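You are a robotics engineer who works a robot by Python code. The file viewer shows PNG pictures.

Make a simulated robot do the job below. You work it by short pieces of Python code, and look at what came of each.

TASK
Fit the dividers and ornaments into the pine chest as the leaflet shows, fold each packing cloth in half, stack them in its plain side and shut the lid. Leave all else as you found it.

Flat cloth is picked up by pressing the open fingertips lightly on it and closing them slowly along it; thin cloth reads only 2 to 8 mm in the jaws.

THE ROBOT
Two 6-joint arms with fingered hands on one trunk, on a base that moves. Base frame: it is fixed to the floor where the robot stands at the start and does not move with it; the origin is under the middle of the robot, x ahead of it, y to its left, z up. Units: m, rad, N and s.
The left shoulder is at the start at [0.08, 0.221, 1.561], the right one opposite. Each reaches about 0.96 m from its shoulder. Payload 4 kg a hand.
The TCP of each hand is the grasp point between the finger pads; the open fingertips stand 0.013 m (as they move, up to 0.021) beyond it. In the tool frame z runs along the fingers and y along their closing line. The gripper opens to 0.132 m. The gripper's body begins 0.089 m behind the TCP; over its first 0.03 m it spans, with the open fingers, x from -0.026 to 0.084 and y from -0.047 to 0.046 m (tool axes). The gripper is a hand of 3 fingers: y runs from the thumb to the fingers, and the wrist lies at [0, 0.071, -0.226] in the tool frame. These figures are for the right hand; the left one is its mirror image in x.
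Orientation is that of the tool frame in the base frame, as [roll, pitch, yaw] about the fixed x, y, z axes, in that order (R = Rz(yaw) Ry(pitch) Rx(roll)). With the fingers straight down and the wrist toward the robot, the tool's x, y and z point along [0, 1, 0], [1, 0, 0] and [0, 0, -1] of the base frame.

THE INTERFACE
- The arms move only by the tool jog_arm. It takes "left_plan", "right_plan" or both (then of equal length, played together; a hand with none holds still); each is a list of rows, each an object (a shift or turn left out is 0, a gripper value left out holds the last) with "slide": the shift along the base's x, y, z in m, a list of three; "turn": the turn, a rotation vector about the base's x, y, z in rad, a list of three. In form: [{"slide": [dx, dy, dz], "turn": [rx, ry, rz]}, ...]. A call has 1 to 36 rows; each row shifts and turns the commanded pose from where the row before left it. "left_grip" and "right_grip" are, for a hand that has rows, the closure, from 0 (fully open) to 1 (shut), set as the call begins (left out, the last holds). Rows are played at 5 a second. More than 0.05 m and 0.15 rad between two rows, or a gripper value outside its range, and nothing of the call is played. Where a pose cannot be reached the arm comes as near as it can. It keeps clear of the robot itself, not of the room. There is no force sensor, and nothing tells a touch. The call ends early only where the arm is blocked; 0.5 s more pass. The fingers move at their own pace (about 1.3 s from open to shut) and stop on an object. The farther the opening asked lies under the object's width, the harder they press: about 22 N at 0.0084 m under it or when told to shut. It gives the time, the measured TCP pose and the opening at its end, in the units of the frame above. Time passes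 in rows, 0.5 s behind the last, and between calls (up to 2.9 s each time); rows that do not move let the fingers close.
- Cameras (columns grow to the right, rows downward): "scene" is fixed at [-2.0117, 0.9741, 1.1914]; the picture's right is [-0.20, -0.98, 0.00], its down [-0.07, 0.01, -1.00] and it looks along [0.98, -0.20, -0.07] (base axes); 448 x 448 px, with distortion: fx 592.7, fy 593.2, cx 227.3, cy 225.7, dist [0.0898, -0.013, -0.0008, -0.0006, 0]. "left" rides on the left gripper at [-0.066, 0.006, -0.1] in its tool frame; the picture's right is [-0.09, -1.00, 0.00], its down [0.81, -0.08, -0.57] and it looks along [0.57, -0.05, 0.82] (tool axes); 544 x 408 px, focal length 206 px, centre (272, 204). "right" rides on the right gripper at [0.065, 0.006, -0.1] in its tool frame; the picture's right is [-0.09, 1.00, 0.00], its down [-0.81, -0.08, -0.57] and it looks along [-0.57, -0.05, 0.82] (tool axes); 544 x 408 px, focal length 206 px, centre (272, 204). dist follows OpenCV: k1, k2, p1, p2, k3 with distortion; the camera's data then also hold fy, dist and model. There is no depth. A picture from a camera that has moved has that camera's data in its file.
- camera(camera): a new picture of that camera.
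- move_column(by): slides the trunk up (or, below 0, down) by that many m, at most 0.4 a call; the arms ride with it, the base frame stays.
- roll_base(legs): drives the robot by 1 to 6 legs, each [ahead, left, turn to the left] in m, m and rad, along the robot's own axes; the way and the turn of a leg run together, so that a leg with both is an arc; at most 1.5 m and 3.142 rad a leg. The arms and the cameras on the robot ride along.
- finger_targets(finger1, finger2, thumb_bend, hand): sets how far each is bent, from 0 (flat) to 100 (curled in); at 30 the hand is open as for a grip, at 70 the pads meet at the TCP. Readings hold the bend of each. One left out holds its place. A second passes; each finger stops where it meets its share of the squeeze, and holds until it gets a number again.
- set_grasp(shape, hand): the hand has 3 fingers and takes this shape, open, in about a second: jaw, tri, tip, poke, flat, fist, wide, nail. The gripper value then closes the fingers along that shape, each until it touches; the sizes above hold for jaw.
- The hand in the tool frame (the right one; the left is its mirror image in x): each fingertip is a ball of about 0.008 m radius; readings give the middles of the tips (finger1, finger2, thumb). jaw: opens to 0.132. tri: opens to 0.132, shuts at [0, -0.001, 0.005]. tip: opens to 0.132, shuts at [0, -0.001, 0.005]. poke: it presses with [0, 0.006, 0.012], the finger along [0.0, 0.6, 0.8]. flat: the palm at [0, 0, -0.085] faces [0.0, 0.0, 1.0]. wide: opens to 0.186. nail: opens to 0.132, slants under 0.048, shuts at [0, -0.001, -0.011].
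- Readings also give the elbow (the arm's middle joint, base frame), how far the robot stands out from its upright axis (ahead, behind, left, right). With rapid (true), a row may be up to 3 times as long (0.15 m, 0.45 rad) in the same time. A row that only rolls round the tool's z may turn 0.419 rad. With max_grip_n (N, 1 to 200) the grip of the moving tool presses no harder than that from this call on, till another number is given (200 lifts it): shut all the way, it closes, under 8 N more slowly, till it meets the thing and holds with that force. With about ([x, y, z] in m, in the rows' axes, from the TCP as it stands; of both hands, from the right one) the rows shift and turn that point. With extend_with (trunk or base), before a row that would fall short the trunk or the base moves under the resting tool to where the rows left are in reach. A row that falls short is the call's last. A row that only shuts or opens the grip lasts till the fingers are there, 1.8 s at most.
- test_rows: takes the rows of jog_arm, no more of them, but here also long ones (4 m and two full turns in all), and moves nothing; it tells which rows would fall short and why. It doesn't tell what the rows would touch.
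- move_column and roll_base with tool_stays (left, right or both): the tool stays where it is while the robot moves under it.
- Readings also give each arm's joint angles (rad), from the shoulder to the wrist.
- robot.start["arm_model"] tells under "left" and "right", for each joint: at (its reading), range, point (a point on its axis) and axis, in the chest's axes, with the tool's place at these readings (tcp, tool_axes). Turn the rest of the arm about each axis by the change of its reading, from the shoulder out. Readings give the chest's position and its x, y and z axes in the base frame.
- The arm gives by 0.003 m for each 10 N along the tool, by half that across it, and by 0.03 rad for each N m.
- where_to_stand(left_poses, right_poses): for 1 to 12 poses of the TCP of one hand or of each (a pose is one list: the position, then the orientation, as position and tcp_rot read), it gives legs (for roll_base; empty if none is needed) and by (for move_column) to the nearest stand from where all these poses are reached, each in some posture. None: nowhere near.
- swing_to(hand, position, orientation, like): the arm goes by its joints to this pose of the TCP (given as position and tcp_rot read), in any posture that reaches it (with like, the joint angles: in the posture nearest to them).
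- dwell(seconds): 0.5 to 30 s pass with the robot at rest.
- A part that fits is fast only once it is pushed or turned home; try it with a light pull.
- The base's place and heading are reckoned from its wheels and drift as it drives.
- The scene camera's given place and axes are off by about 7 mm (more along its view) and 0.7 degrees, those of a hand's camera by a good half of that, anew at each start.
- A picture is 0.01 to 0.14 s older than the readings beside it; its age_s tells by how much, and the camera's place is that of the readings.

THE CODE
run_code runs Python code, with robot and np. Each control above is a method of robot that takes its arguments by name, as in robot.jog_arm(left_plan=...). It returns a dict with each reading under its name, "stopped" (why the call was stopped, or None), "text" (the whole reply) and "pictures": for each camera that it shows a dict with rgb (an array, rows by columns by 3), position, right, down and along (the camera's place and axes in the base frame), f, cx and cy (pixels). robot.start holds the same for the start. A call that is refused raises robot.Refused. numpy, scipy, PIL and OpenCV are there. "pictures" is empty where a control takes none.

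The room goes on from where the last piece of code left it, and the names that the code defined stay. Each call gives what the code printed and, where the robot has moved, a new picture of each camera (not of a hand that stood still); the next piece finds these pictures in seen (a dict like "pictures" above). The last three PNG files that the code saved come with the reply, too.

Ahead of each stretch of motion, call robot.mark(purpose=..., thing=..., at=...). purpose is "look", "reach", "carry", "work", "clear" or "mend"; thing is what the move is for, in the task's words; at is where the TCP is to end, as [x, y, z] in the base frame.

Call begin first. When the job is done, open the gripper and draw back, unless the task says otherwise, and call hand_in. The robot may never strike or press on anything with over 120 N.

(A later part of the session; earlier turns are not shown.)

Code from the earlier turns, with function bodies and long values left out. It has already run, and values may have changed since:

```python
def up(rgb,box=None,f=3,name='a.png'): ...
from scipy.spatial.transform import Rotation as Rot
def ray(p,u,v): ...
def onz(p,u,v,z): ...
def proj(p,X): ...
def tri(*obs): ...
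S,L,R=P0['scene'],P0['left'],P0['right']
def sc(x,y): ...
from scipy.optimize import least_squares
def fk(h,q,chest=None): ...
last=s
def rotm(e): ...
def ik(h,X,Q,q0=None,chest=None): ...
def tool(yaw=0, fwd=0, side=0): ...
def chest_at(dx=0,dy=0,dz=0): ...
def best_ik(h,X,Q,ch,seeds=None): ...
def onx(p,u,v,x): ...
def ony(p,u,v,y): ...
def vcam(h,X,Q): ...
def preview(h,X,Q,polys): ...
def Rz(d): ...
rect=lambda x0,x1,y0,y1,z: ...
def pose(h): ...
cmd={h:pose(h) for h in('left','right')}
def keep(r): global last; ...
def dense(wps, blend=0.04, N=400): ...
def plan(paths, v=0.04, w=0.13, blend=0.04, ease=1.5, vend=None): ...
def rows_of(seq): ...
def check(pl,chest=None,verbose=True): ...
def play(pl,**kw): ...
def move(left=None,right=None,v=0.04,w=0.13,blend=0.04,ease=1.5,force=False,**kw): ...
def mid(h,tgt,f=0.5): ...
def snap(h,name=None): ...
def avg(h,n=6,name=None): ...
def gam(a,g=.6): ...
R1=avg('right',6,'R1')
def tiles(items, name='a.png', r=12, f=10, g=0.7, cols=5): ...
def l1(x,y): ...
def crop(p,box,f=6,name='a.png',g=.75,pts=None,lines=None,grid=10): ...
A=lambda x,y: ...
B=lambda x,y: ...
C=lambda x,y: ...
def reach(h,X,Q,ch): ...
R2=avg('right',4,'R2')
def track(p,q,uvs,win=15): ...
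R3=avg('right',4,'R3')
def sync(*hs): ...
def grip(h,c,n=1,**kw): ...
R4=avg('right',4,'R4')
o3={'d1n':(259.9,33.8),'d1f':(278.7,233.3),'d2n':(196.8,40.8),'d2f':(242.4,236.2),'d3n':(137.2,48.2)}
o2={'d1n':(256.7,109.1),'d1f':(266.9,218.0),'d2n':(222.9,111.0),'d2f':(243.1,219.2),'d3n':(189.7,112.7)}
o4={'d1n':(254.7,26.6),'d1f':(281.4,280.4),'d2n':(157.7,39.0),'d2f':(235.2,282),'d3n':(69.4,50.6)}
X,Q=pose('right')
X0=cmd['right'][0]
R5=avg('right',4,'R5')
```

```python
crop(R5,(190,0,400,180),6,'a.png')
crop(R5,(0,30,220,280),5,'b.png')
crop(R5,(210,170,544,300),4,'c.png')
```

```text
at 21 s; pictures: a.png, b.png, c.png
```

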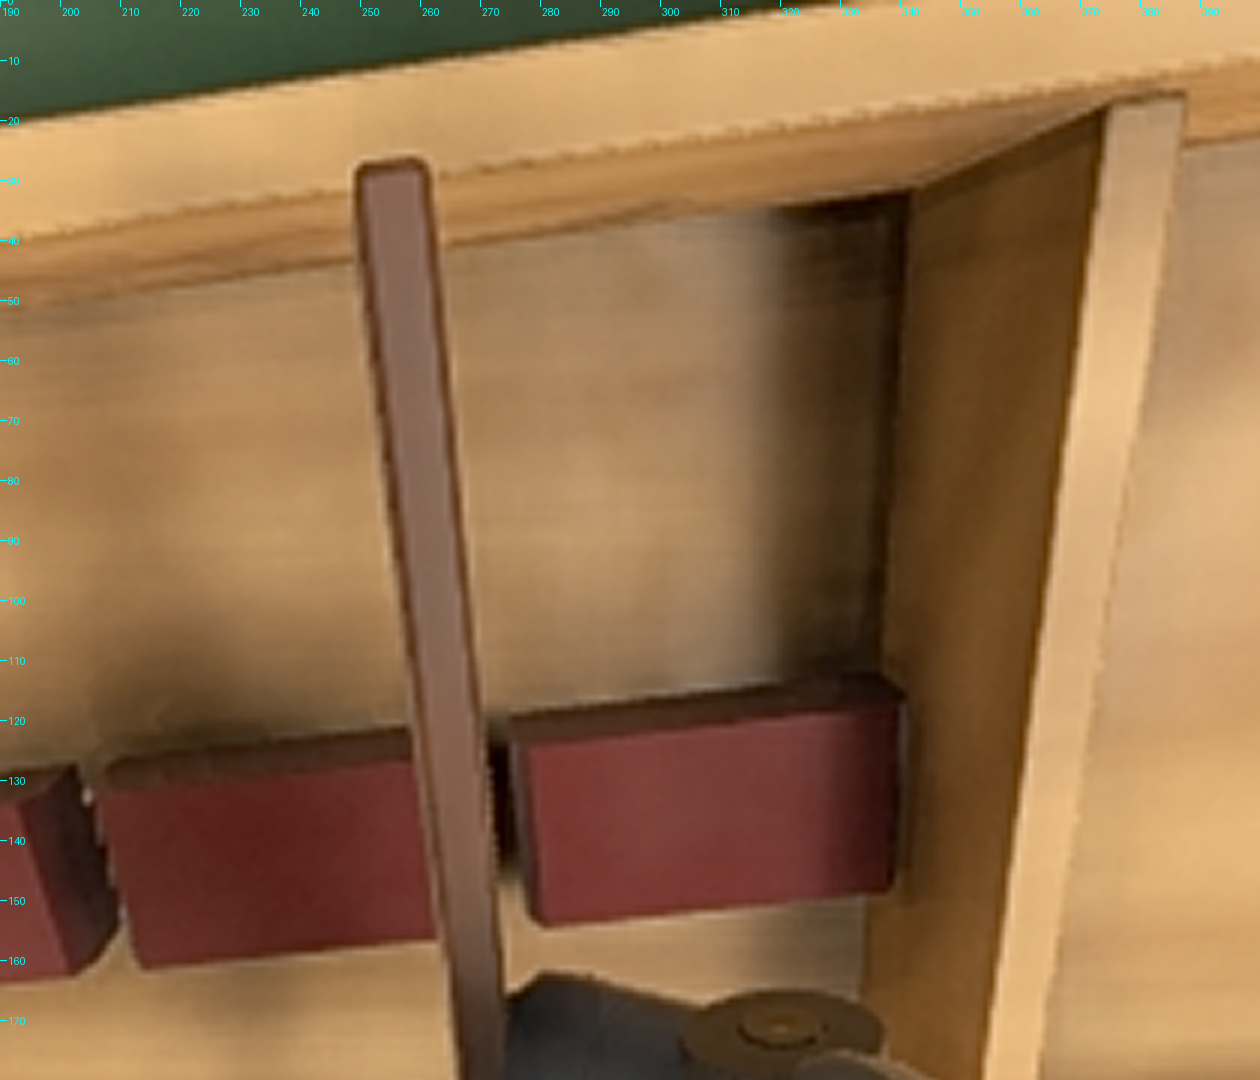

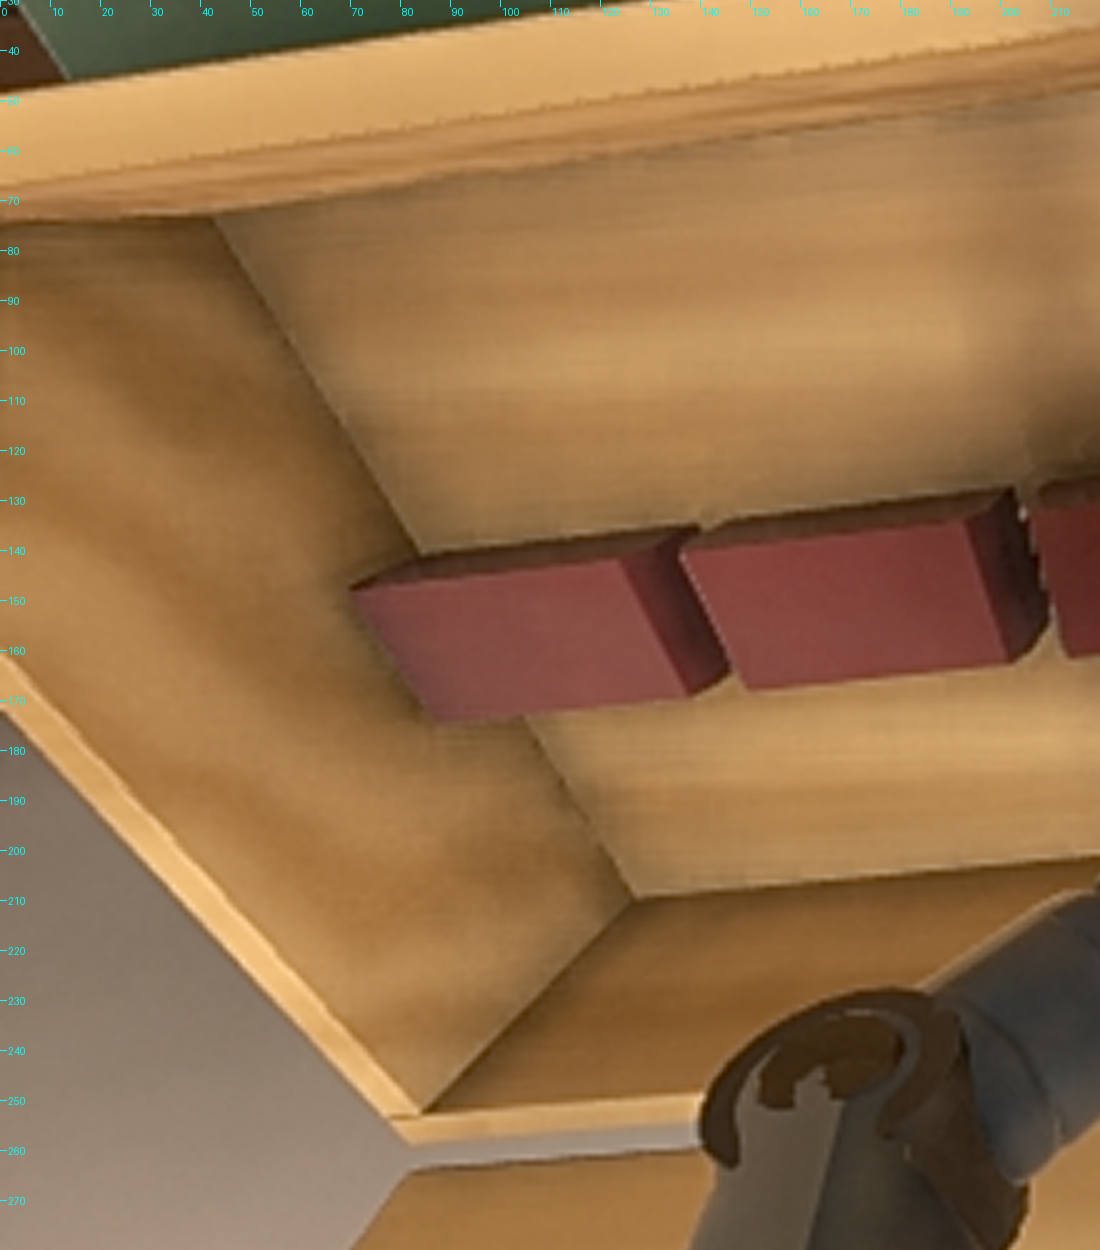

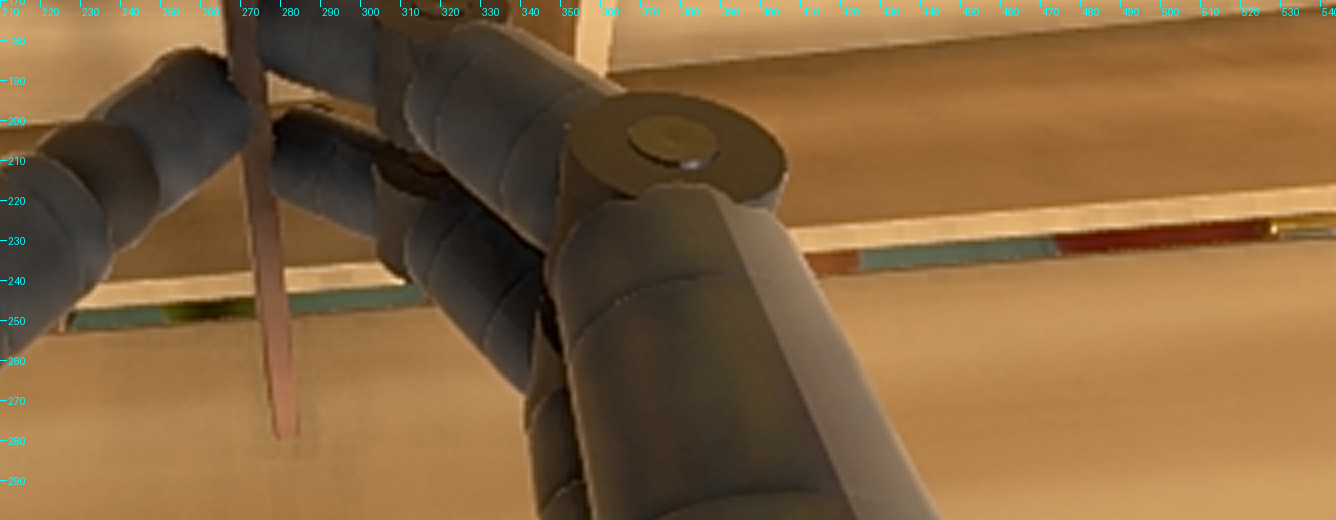

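```python
def shifted(p,d): q=dict(p); q['position']=np.array(p['position'])+d; return q
dr=np.array([.001,.0003,0]); R0s,R1s=shifted(R,dr),shifted(R1,dr)
A5=lambda x,y:(R5,190+x/6,y/6); B5=lambda x,y:(R5,x/5,30+y/5); C5=lambda x,y:(R5,210+x/4,170+y/4)
B0=lambda x,y:(R0s,70+x/4,y/4); C1=lambda x,y:(R1s,195+x/7,235+y/7)
names='x0 y0 yaw W Ly zf zr ra rb zt s3 s2 s1 m zp t'.split()
p0=np.array([.669,-.1875,0,.154,.272,.79,.868,.063,.091,.815,.066,.135,.204,.0055,.856,.008])
def cw(v,a,b,z):
    c,s_=np.cos(v['yaw']),np.sin(v['yaw']); return np.array([v['x0']+c*a-s_*b,v['y0']+s_*a+c*b,z])
def obs(v):
    globals().update({'_'+k:x for k,x in v.items()})
    P=[(B5(213,217),(0,0,_zf)),(B5(636,897),(_W,0,_zf)),(B5(422,1112),(_W,0,_zr)),(B5(409,1145),(_W+_t,-_t,_zr)),(B5(422,553),(_ra,0,_zf)),
       (B5(620,559),(_ra,_s3-_m,_zt)),(B5(690,695),(_rb,_s3-_m,_zt)),(B5(682,552),(_ra,_s3+_m,_zt)),(B5(750,691),(_rb,_s3+_m,_zt)),
       (B5(963,519),(_ra,_s2-_m,_zt)),(B5(1012,663),(_rb,_s2-_m,_zt)),(B5(1070,659),(_rb,_s2+_m,_zt)),
       (A5(527,743),(_ra,_s1+_m,_zt)),(A5(545,927),(_rb,_s1+_m,_zt)),(A5(912,190),(0,_Ly,_zf)),(A5(881,674),(_ra,_Ly,_zf)),(A5(1109,101),(0,_Ly,_zp)),
       (B0(892,316),(-_t,-_t,_zr)),(B0(929,267),(0,0,_zr)),((R0s,1218/2.5,111/2.5),(_W,0,_zr)),(B0(1113,230),(_ra,0,_zf)),
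       (C1(62,168),(-_t,-_t,_zr)),(C1(108,185),(0,0,_zr)),(C1(274,528),(_W,0,_zr)),(C1(303,290),(_W,0,_zf)),(C1(1166,226),(_W,_Ly,_zf)),(C1(1258,433),(_W,_Ly,_zp)),
       (C1(500,214),(_rb,_s3+_m,_zt)),(C1(455,216),(_rb,_s3-_m,_zt)),(C1(708,200),(_rb,_s2-_m,_zt)),(C1(756,195),(_rb,_s2+_m,_zt)),(C1(965,180),(_rb,_s1-_m,_zt)),(C1(1016,174),(_rb,_s1+_m,_zt))]
    Ln=[(A5(0,239),(0,0,_zr),(0,.3,_zr)),(A5(600,160),(0,0,_zr),(0,.3,_zr)),(A5(1200,66),(0,0,_zr),(0,.3,_zr)),(B5(100,172),(0,0,_zr),(0,.3,_zr)),
        (A5(0,122),(-_t,0,_zr),(-_t,.3,_zr)),(A5(700,15),(-_t,0,_zr),(-_t,.3,_zr)),(B5(10,93),(-_t,0,_zr),(-_t,.3,_zr)),
        (C5(1000,210),(_W,0,_zr),(_W,.3,_zr)),(C5(1300,187),(_W,0,_zr),(_W,.3,_zr)),(C5(200,277),(_W,0,_zr),(_W,.3,_zr)),(C5(1000,37),(_W,0,_zf),(_W,.3,_zf)),
        (A5(988,1050),(0,_Ly,_zp),(_W,_Ly,_zp)),(B5(0,654),(0,0,_zr),(_W,0,_zr))]
    return P,Ln
def res(x):
    v=dict(zip(names,x)); P,Ln=obs(v); r=[]
    for (p,u,w),c in P: r+=list(proj(p,cw(v,*c))[0]-[u,w])
    for (p,u,w),a,b in Ln:
        a,b=proj(p,np.array([cw(v,*a),cw(v,*b)])); d=(b-a)/np.linalg.norm(b-a); r.append(d[0]*(w-a[1])-d[1]*(u-a[0]))
    return np.array(r)
f=least_squares(res,p0,loss='soft_l1'); CH=dict(zip(names,f.x)); print({k:round(x,4) for k,x in CH.items()}); print(res(f.x).round(1))
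for k in('s1','s2','s3'): print(k,cw(CH,CH['W']/2,CH[k],CH['zt']))
X,Q=pose('right')
for z in (X[2]+.0005,X[2]+.0015):
    a,b=onz(*A5(393,158),z),onz(*C5(287,438),z); print('divider ends',a,b,np.linalg.norm(a-b),(a+b)/2-X,np.degrees(np.arctan2(*(b-a)[1::-1])))
print('walls',cw(CH,0,CH['s1'],0),cw(CH,CH['W'],CH['s1'],0),np.degrees(CH['yaw']))
print('slot1 edge low',onx(*A5(508,718),cw(CH,CH['ra'],CH['s1'],0)[0]), 'slot2 bottom',onx(*B5(1016,487),cw(CH,CH['ra'],CH['s2'],0)[0]),'slot3',onx(*B5(698,524),cw(CH,CH['ra'],CH['s3'],0)[0]))
for nm,x in (('hinge/acorn?',65),('pear',163),('pear',255),('pumpkin',858),('apple',1055),('apple',1268)):
    y=np.interp(x,[65,858,1268],[322,260,230]); print(nm,onx(*C5(x,y),.875),onx(*C5(x,y),.89))
```

```text
{'x0': np.float64(0.6705), 'y0': np.float64(-0.1891), 'yaw': np.float64(0.0153), 'W': np.float64(0.155), 'Ly': np.float64(0.2711), 'zf': np.float64(0.7902), 'zr': np.float64(0.8668), 'ra': np.float64(0.063), 'rb': np.float64(0.0927), 'zt': np.float64(0.8134), 's3': np.float64(0.0661), 's2': np.float64(0.1358), 's1': np.float64(0.2051), 'm': np.float64(0.0064), 'zp': np.float64(0.8571), 't': np.float64(0.0083)}
[-0.7 -1.1 -0.1 -1.  -0.3 -0.6 -0.1 -1.4  0.2 -0.1 -0.2 -0.3  0.2  0.2 -0.2 -0.3 -0.3 -0.2  0.2 -0.  -0.3  0.1  0.1 -0.3  0.4  0.4  0.1  0.2  0.2
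 -0.9  0.1 -0.5 -0.  -0.5  1.7  0.3  1.5  0.5  3.2 -1.1  1.6  0.6 -0.7 -0.3 -0.1  0.3 -0.6  0.   0.2 -0.9  0.5 -0.1 -0.4  0.4  0.5 -0.2  0.4 -0.
  0.  -0.3 -0.2 -0.  -0.3  0.  -0.8  0.4 -0.6  0.5 -1.  -0.2  0.1 -0.3  0.4 -0.8 -0.9  0.8  0.5 -0.5  1.3]
s1 [0.7448 0.0172 0.8134]
s2 [ 0.7459 -0.0521  0.8134]
s3 [ 0.747  -0.1218  0.8134]
divider ends [0.6708 0.0175 0.9147] [0.8218 0.0171 0.9147] 0.15106671560019275 [-0.0002 -0.      0.0005] -0.13643204445975343
divider ends [0.6709 0.0175 0.9157] [0.8204 0.0172 0.9157] 0.14953924628168738 [-0.0009  0.0001  0.0015] -0.13643204445975296
walls [0.6674 0.016  0.    ] [0.8223 0.0184 0.    ] 0.8764031006368557
slot1 edge low [0.7304 0.0201 0.7932] slot2 bottom [ 0.7315 -0.0546  0.792 ] slot3 [ 0.7325 -0.1237  0.7928]
hinge/acorn? [ 0.875  -0.0548  0.8302] [ 0.89   -0.0608  0.8159]
pear [ 0.875  -0.0231  0.8295] [ 0.89   -0.0267  0.8152]
pear [0.875  0.0063 0.8288] [0.89   0.005  0.8145]
pumpkin [0.875  0.1933 0.8247] [0.89   0.2065 0.8101]
apple [0.875  0.2519 0.8238] [0.89   0.2696 0.8091]
apple [0.875  0.3138 0.8229] [0.89   0.3364 0.8081]
at 21 s; pictures: none, as the robot has not moved
```

```python
sync('right'); X,Q=cmd['right']; Qd=Rz(0.8)@tool(90.2-0.29)
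print(Rot.from_matrix(Qd@Q.T).as_rotvec())
move(right=[([0.7447,0.0172,0.906],Qd),([0.7447,0.0172,0.892],Qd)],v=0.008,blend=0.003,ease=1)
R6=avg('right',4,'R6')
def chest_lines(v):
    W,Ly,zr,zf,zt=v['W'],v['Ly'],v['zr'],v['zf'],v['zt']
    ls=[[cw(v,0,0,zr),cw(v,0,Ly,zr)],[cw(v,W,0,zr),cw(v,W,Ly,zr)],[cw(v,0,0,zf),cw(v,0,Ly,zf),cw(v,W,Ly,zf),cw(v,W,0,zf),cw(v,0,0,zf)]]
    for k in('s1','s2','s3'):
        for sg in(-1,1): ls.append([cw(v,v['ra'],v[k]+sg*v['m'],zt),cw(v,v['rb'],v[k]+sg*v['m'],zt)])
    return ls
crop(R6,(150,0,400,300),4,'a.png',lines=chest_lines(CH))
```

```text
[ 0.0036 -0.007   0.014 ]
right 4 rows, worst ik 0.0 min [-0.32  0.21  1.21 -0.67 -1.72 -1.28] max [-0.32  0.22  1.27 -0.66 -1.65 -1.25]
right at [0.7447 0.0171 0.8918] err mm [ 0.  -0.1 -0.2] rot err [0.004 0.    0.003] w 0.0013
at 22 s; pictures: scene, right, a.png
```

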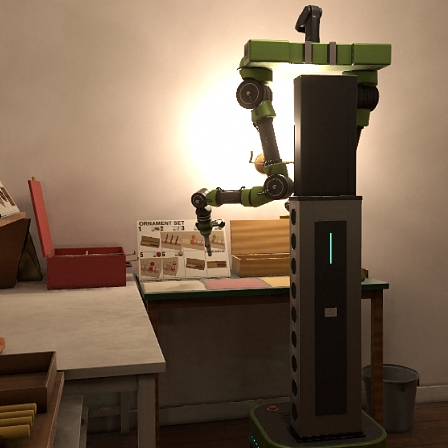

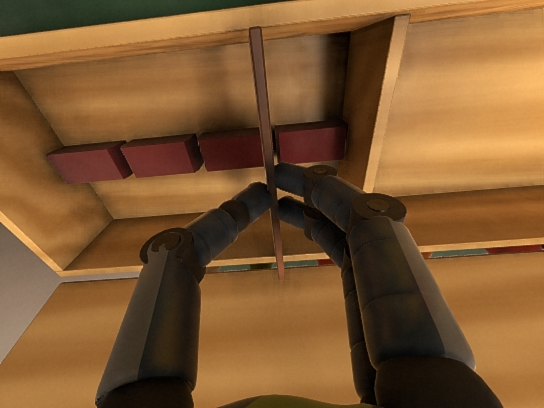

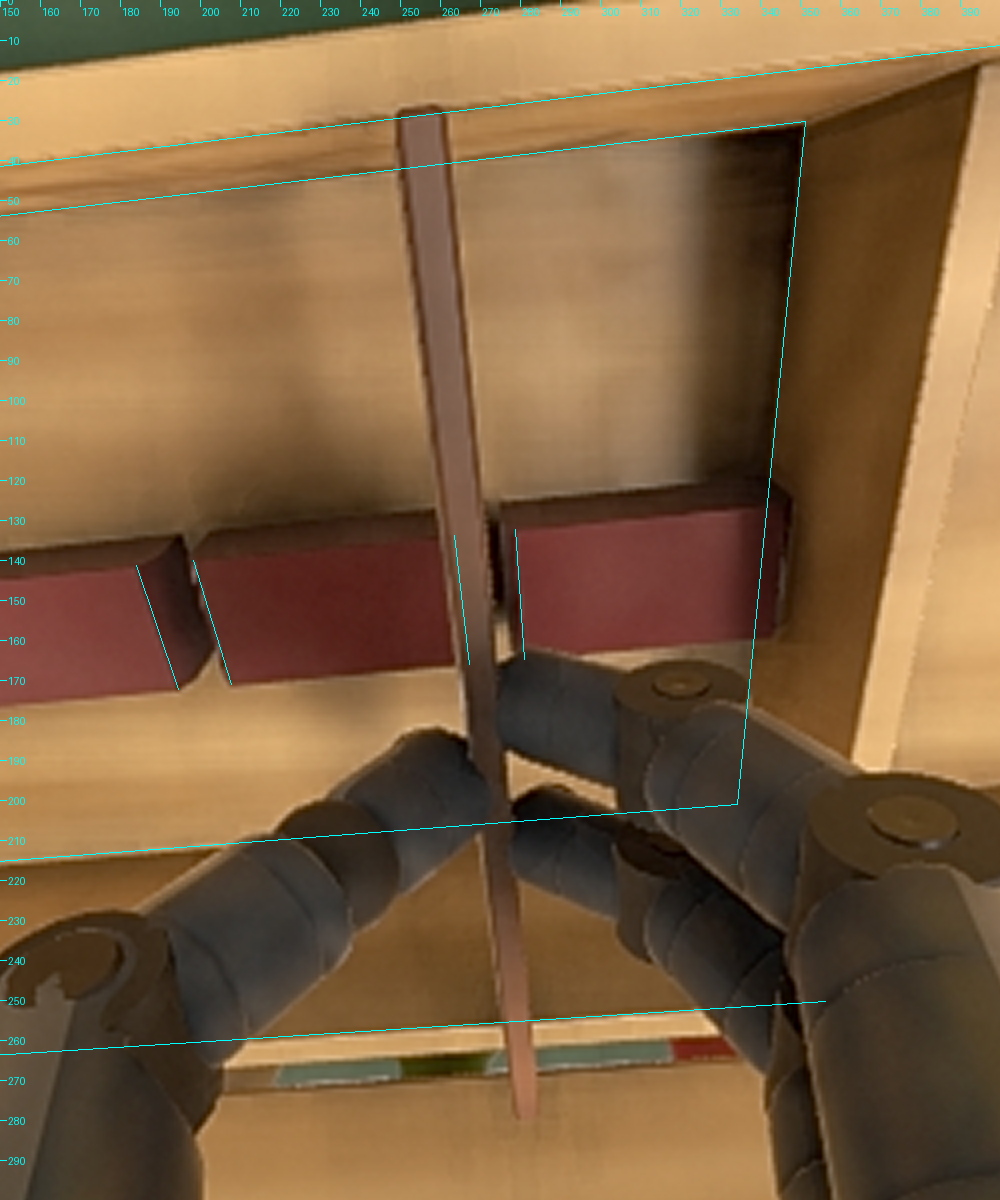

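```python
Qd=cmd['right'][1]
move(right=[([0.7447,0.0172,0.85],Qd),([0.7447,0.0172,0.825],Qd)],v=[0.018,0.007],blend=0,ease=1)
print(last['right_fingertips'])
R7=avg('right',4,'R7')
def divl(c,yaw,top,Ld=.152):
    u=np.array([np.cos(yaw),np.sin(yaw),0]);w=np.array([-u[1],u[0],0]);c=np.array([c[0],c[1],top])
    return [c+a*Ld/2*u+b*.0025*w for a,b in((-1,-1),(1,-1),(1,1),(-1,1),(-1,-1))]
crop(R7,(150,0,400,300),4,'a.png',lines=chest_lines(CH)+[divl([.7447,.0172],.012,.825)])
```

```text
right 7 rows, worst ik 0.0 min [-0.32  0.22  0.87 -0.66 -1.65 -1.25] max [-0.32  0.31  1.2  -0.66 -1.46 -1.09]
right at [0.7461 0.0196 0.8292] err mm [1.4 2.4 4.2] rot err [ 0.013 -0.003  0.003] w 0.003
[[0.0114, 0.0133, 0.0065], [-0.0119, 0.0133, 0.0071], [-0.001, 0.0004, -0.0022]]
at 24 s; pictures: scene, right, a.png
```

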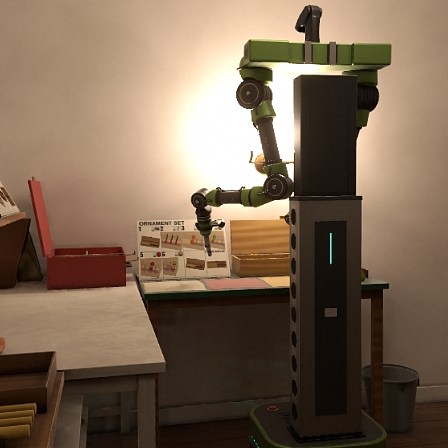

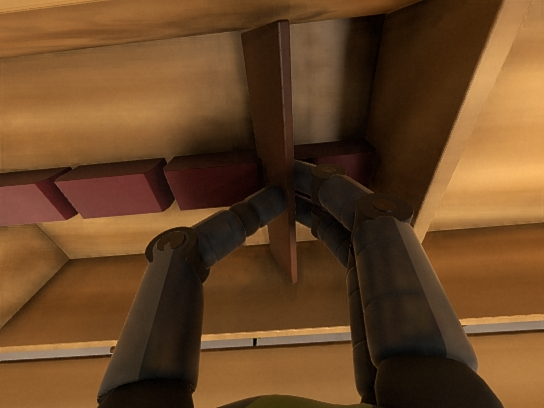

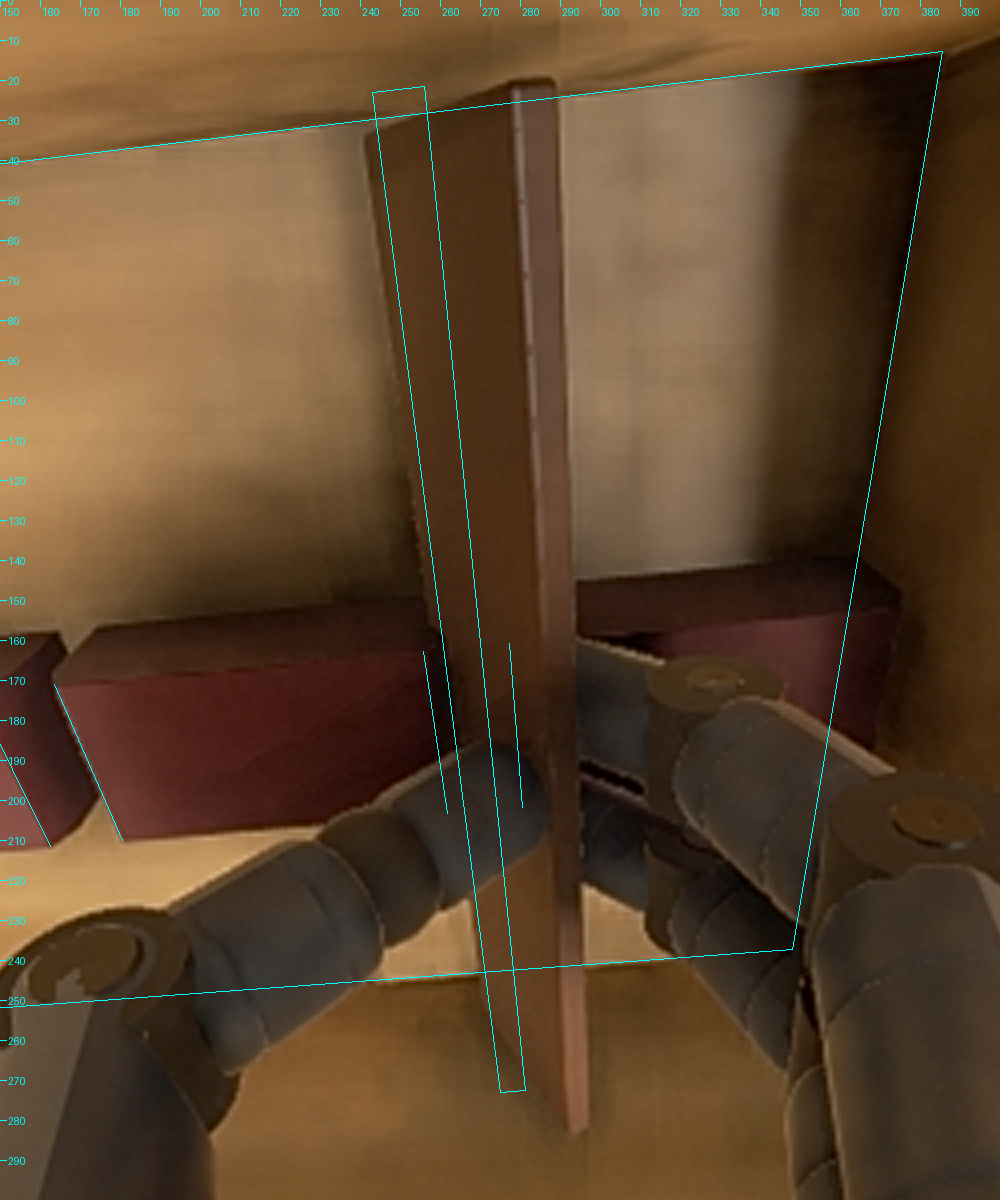

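```python
print(last['right_bend'],last['right_tcp_rot'])
crop(R7,(225,5,305,65),12,'a.png',g=.55)
crop(R7,(250,225,310,295),12,'b.png',g=.6)
for nm,uv,x in (('top near L',(289,19.5),.669),('top near R',(278,20.5),.669),('bot near R',(241,33.5),.669),('top far',(294.5,283.5),.821),('bot far R',(270,255),.821)):
    print(nm,onx(R7,*uv,x))
print('bottom edge line', [onz(R7,241,34,z).round(4) for z in(.80,.805,.81)], [onz(R7,270,254,z).round(4) for z in(.80,.805,.81)])
crop(R5,(115,115,225,180),12,'c.png',g=.5)
```

```text
[66.0, 66.0, 80.0] [3.129, 0.003, -3.126]
top near L [0.669  0.0311 0.8248]
top near R [0.669 0.027 0.825]
bot near R [0.669  0.0093 0.793 ]
top far [0.821  0.0301 0.8351]
bot far R [0.821  0.0116 0.8058]
bottom edge line [array([0.6698, 0.01  , 0.8   ]), array([0.6702, 0.0105, 0.805 ]), array([0.6706, 0.011 , 0.81  ])] [array([0.8263, 0.0112, 0.8   ]), array([0.8206, 0.0116, 0.805 ]), array([0.815 , 0.0121, 0.81  ])]
at 24 s; pictures: a.png, b.png, c.png
```

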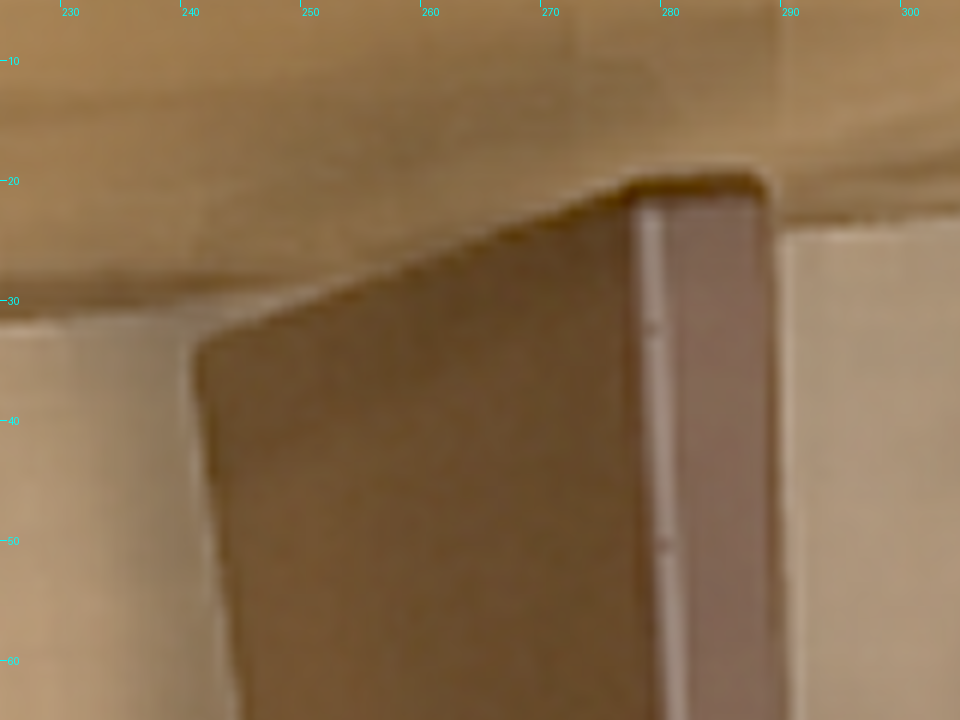

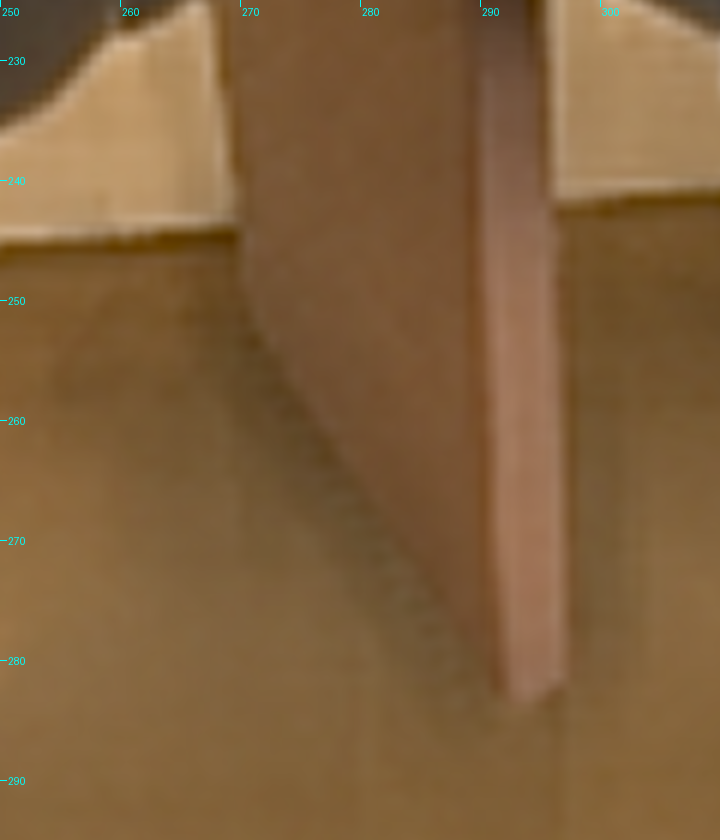

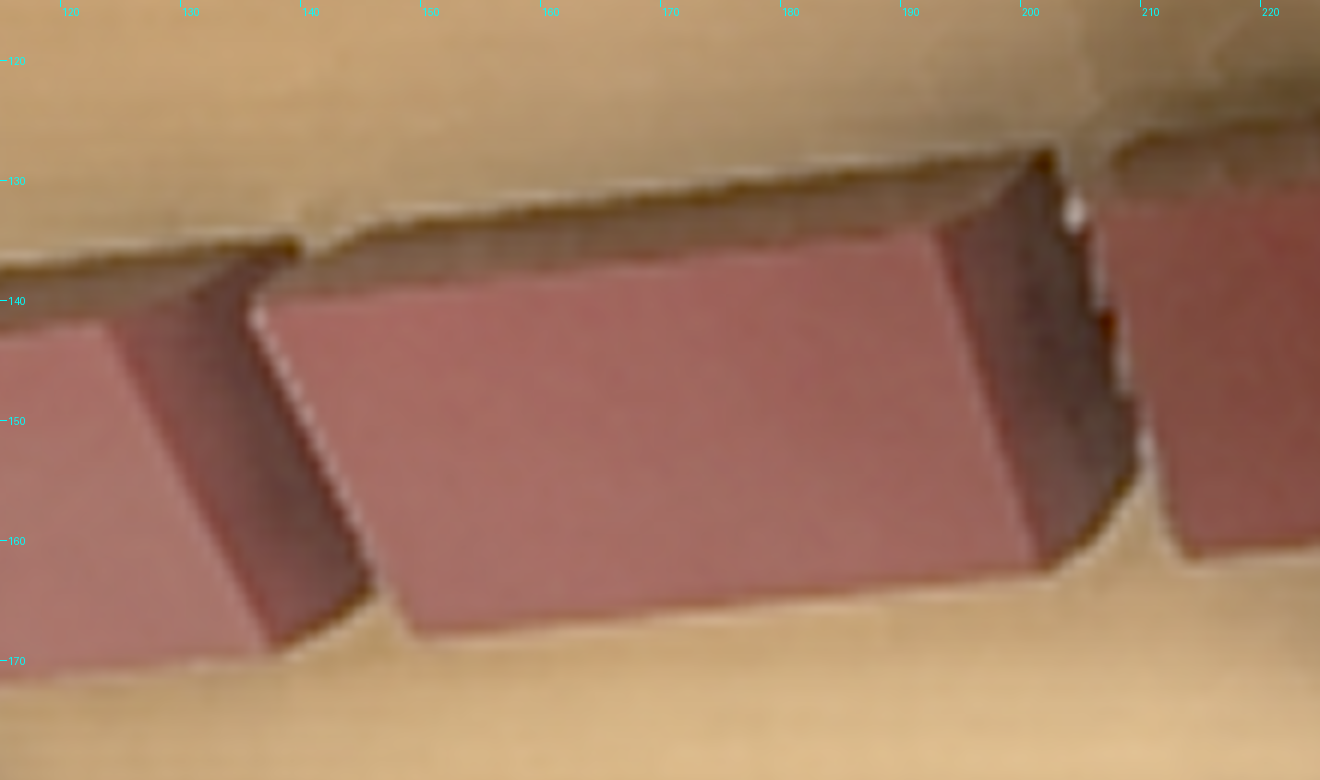

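```python
robot.mark(purpose='mend',thing='first divider',at=[0.7447,0.0168,0.832])
move(right=[([0.7447,0.0168,0.832],Qd)],v=0.002,ease=1,right_grip=1-0.009/0.1318)
print(last['right_fingertips'],last['right_bend'])
R8=avg('right',4,'R8')
crop(R8,(150,0,400,300),4,'a.png',g=.6,lines=chest_lines(CH)+[divl([.7447,.0172],.012,.838)])
```

```text
right 5 rows, worst ik 0.0 min [-0.32  0.3   0.86 -0.66 -1.48 -1.11] max [-0.31  0.32  0.9  -0.66 -1.45 -1.09]
right at [0.7448 0.0159 0.8317] err mm [ 0.1 -0.9 -0.3] rot err [0.002 0.    0.003] w 0.0097
[[0.0118, 0.0165, 0.0063], [-0.0109, 0.0171, 0.0071], [0.0002, -0.0029, -0.0021]] [64.0, 64.0, 82.0]
at 26 s; pictures: scene, right, a.png
```

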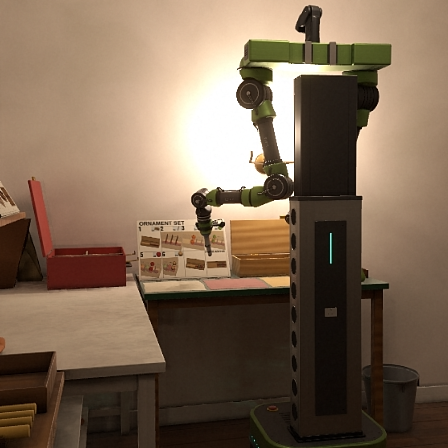

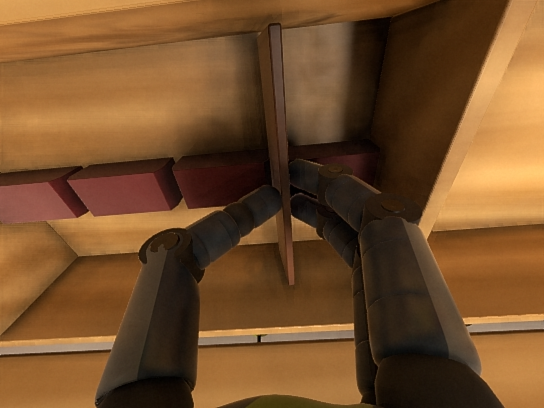

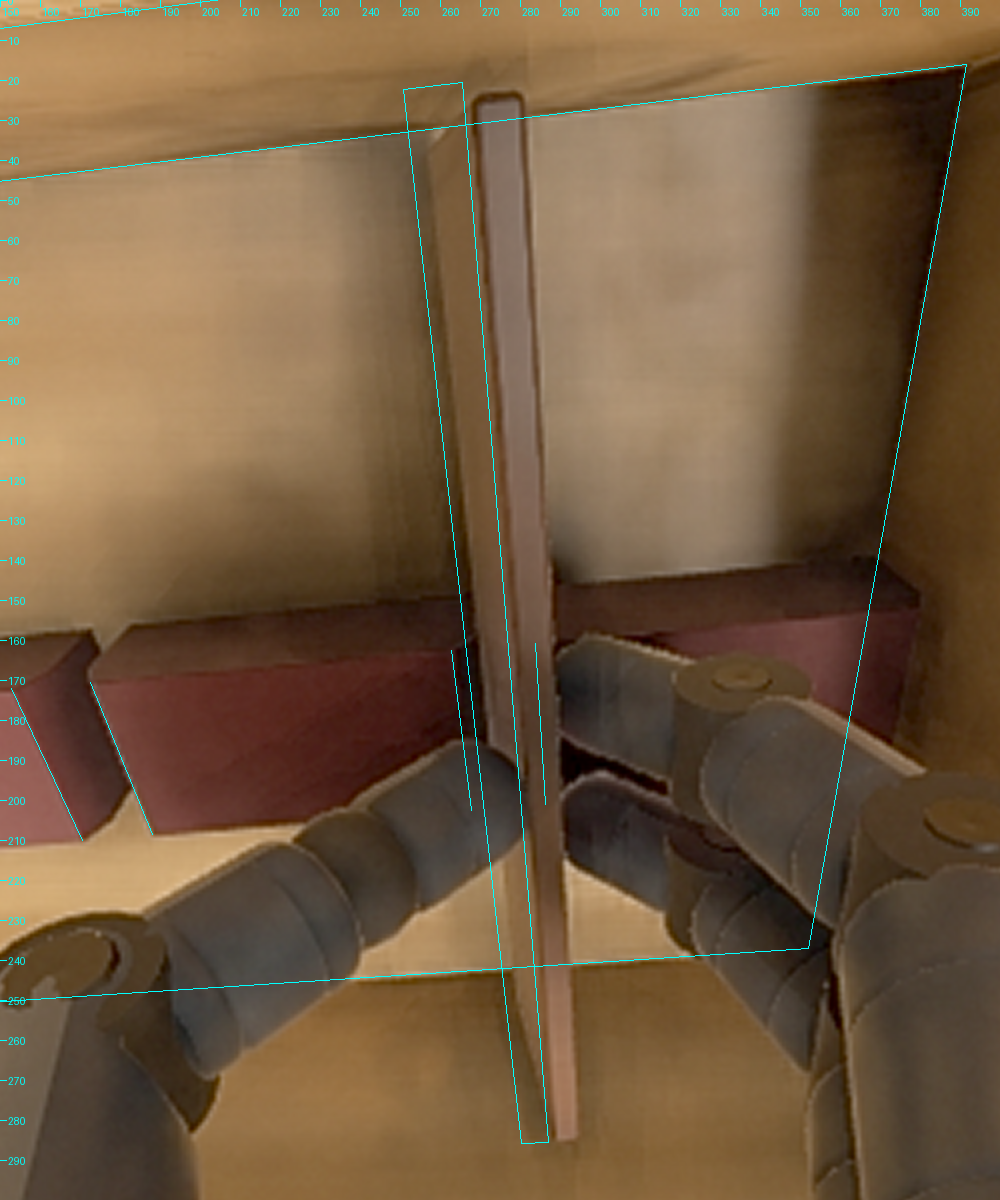

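```python
c5=lambda x,y:(R5,115+x/12,115+y/12)
for pt in((1043,570),(1090,540),(1115,505),(1137,470)): print('far face slot2',onx(*c5(*pt),.761))
for pt in((935,232),(985,207),(1025,160),(1052,150)): print('near face slot2',onx(*c5(*pt),.7313))
for nm,uv,x in (('top near',(274.5,23),.669),('bot near R',(257,35),.669),('top far',(291.5,285),.821),('bot far R',(279,252),.821)):
    print(nm,onx(R8,*uv,x))
crop(R8,(50,140,200,230),9,'a.png',g=.5)
crop(R4,(130,90,310,200),7,'b.png',g=.5)
```

```text
far face slot2 [ 0.761  -0.0584  0.8134]
far face slot2 [ 0.761  -0.0559  0.8074]
far face slot2 [ 0.761  -0.0558  0.7993]
far face slot2 [ 0.761  -0.056   0.7906]
near face slot2 [ 0.7313 -0.0576  0.8164]
near face slot2 [ 0.7313 -0.0555  0.8101]
near face slot2 [ 0.7313 -0.0565  0.7956]
near face slot2 [ 0.7313 -0.0549  0.7929]
top near [0.669  0.0218 0.8331]
bot near R [0.669  0.0134 0.7971]
top far [0.821  0.024  0.8374]
bot far R [0.821  0.0154 0.804 ]
at 26 s; pictures: a.png, b.png
```

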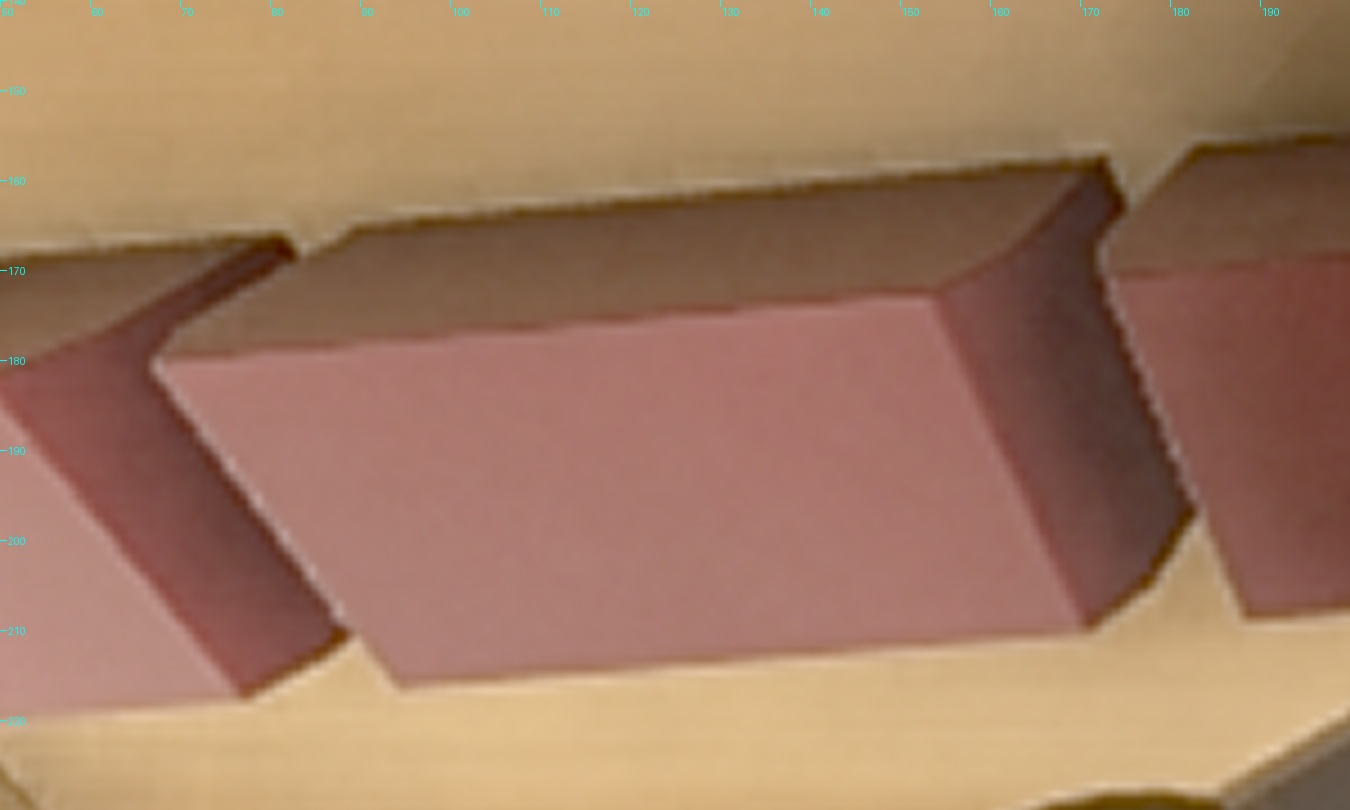

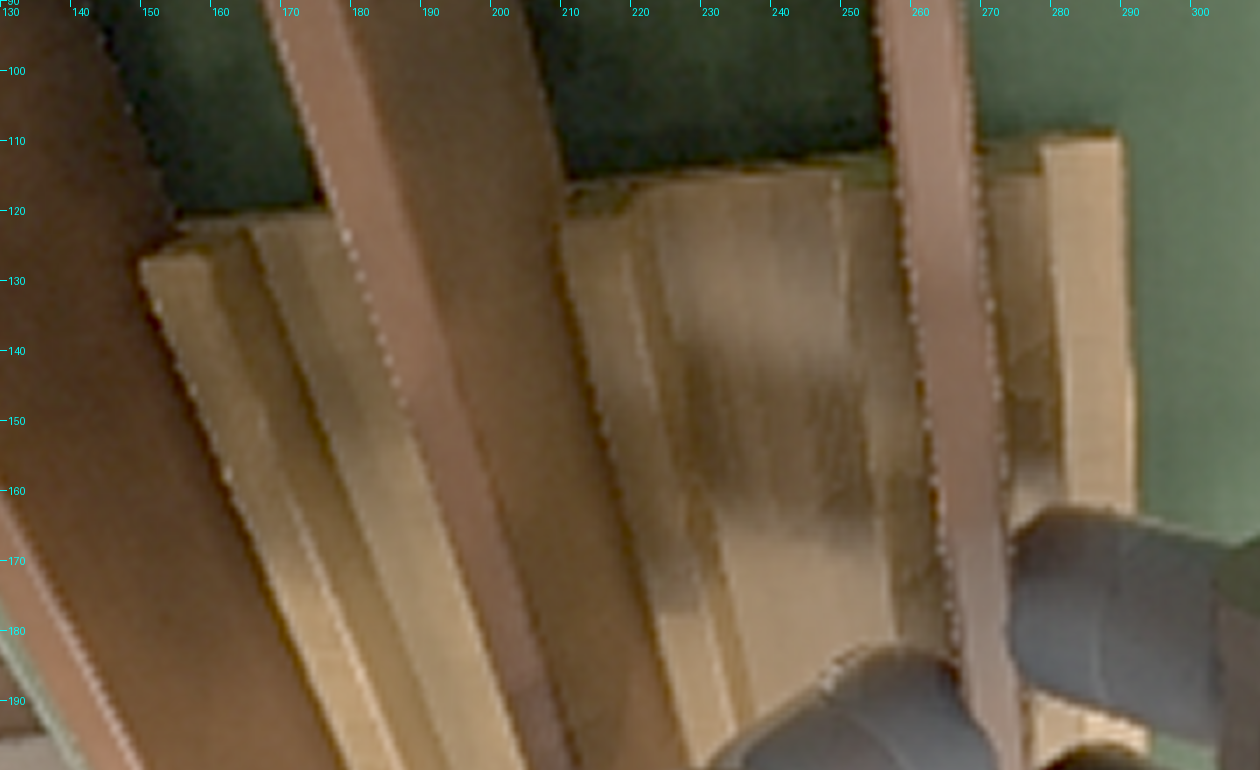

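```python
def ft(h,a,b,c):
    kw={k:v for k,v in(('finger1',a),('finger2',b),('thumb_bend',c)) if v is not None}
    r=keep(robot.finger_targets(hand=h,**kw)); print(h,'width',last[h+'_grip_width'],last[h+'_fingertips'],last[h+'_bend'],last[h+'_position']); return r
ft('right',67.5,67.5,67.5)
R9=avg('right',4,'R9')
crop(R9,(150,0,400,300),4,'a.png',g=.6,lines=chest_lines(CH)+[divl([.7447,.0172],.012,.825)])
```

```text
right width 0.0151 [[0.0121, 0.0122, 0.0042], [-0.0125, 0.0133, 0.0055], [0.0001, -0.0151, 0.0037]] [67.0, 67.0, 67.0] [0.7447, 0.0167, 0.8322]
at 27 s; pictures: scene, right, a.png
```

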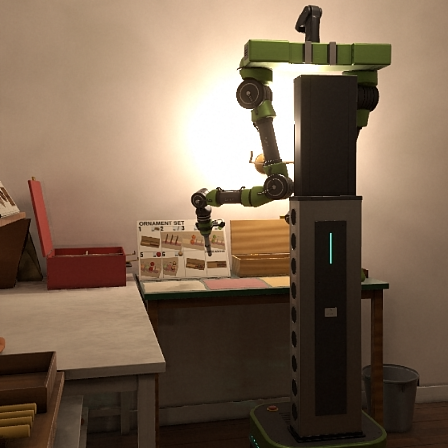

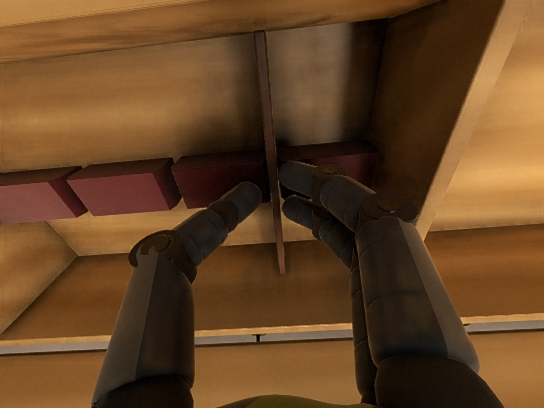

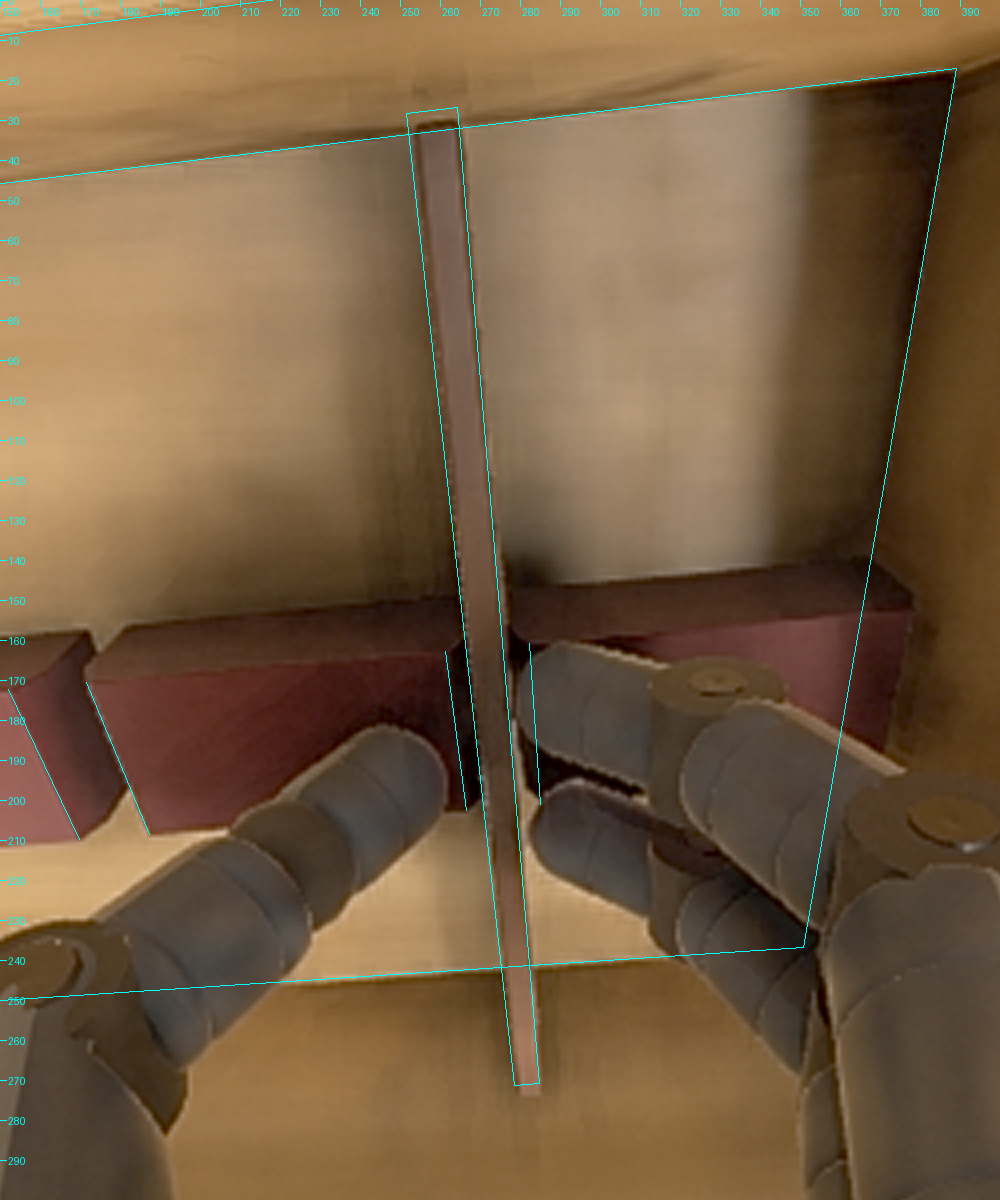

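```python
tiles([(R9,259.3,29.8,'n'),(R9,282.3,274.2,'f'),(R4,254.7,26.4,'n4'),(R4,281.4,280.6,'f4')])
for z in(.824,.825,.826,.827,.828):
    a,b=onz(R9,259.3,29.8,z),onz(R9,282.3,274.2,z); a4,b4=onz(R4,254.7,26.4,z),onz(R4,281.4,280.6,z); print(z,a,b,np.linalg.norm(a-b).round(4),np.linalg.norm(a4-b4).round(4))
print('front floor edge',onz(R9,240,33.5,.7902),onz(R9,280,28.6,.7902),'back floor edge',onz(R9,260,243.5,.7902),onz(R9,300,240.5,.7902))
```

```text
0.824 [0.6693 0.0167 0.824 ] [0.8261 0.0183 0.824 ] 0.1568 0.1547
0.825 [0.6694 0.0167 0.825 ] [0.8247 0.0183 0.825 ] 0.1553 0.1532
0.826 [0.6695 0.0168 0.826 ] [0.8234 0.0183 0.826 ] 0.1539 0.1516
0.827 [0.6696 0.0168 0.827 ] [0.822  0.0184 0.827 ] 0.1524 0.15
0.828 [0.6697 0.0168 0.828 ] [0.8206 0.0184 0.828 ] 0.1509 0.1485
front floor edge [0.6669 0.005  0.7902] [0.6665 0.0262 0.7902] back floor edge [ 0.8233 -0.0017  0.7902] [0.8222 0.0367 0.7902]
at 27 s; pictures: a.png
```

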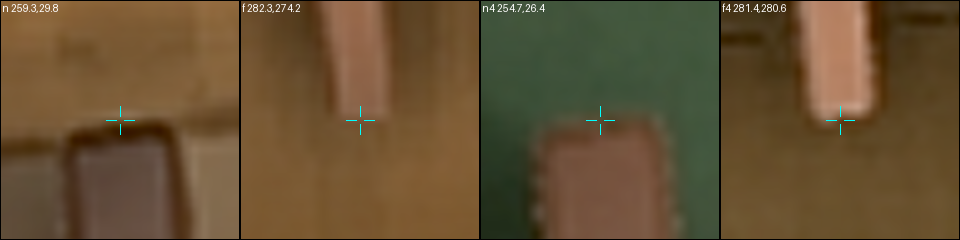

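```python
robot.mark(purpose='work',thing='first divider',at=[0.7447,0.005,0.836])
sync('right')
move(right=[([0.7447,0.015,0.844],Qd),([0.7447,0.0048,0.844],Qd),([0.7447,0.0048,0.836],Qd)],v=[0.008,0.008,0.003],blend=0.003,ease=1)
print(last['right_fingertips'],last['right_bend'])
R10=avg('right',4,'R10')
crop(R10,(150,0,400,300),4,'a.png',g=.6,lines=chest_lines(CH)+[divl([.7458,.0176],.0105,.827)])
```

```text
right 7 rows, worst ik 0.0 min [-0.32  0.27  0.92 -0.67 -1.51 -1.16] max [-0.29  0.3   0.99 -0.66 -1.48 -1.12]
right at [0.7451 0.0052 0.8402] err mm [0.4 0.4 4.2] rot err [ 0.004 -0.002  0.005] w 0.0145
[[0.0121, 0.0122, 0.0042], [-0.0125, 0.0133, 0.0055], [0.0001, -0.0151, 0.0037]] [67.0, 67.0, 67.0]
at 29 s; pictures: scene, right, a.png
```

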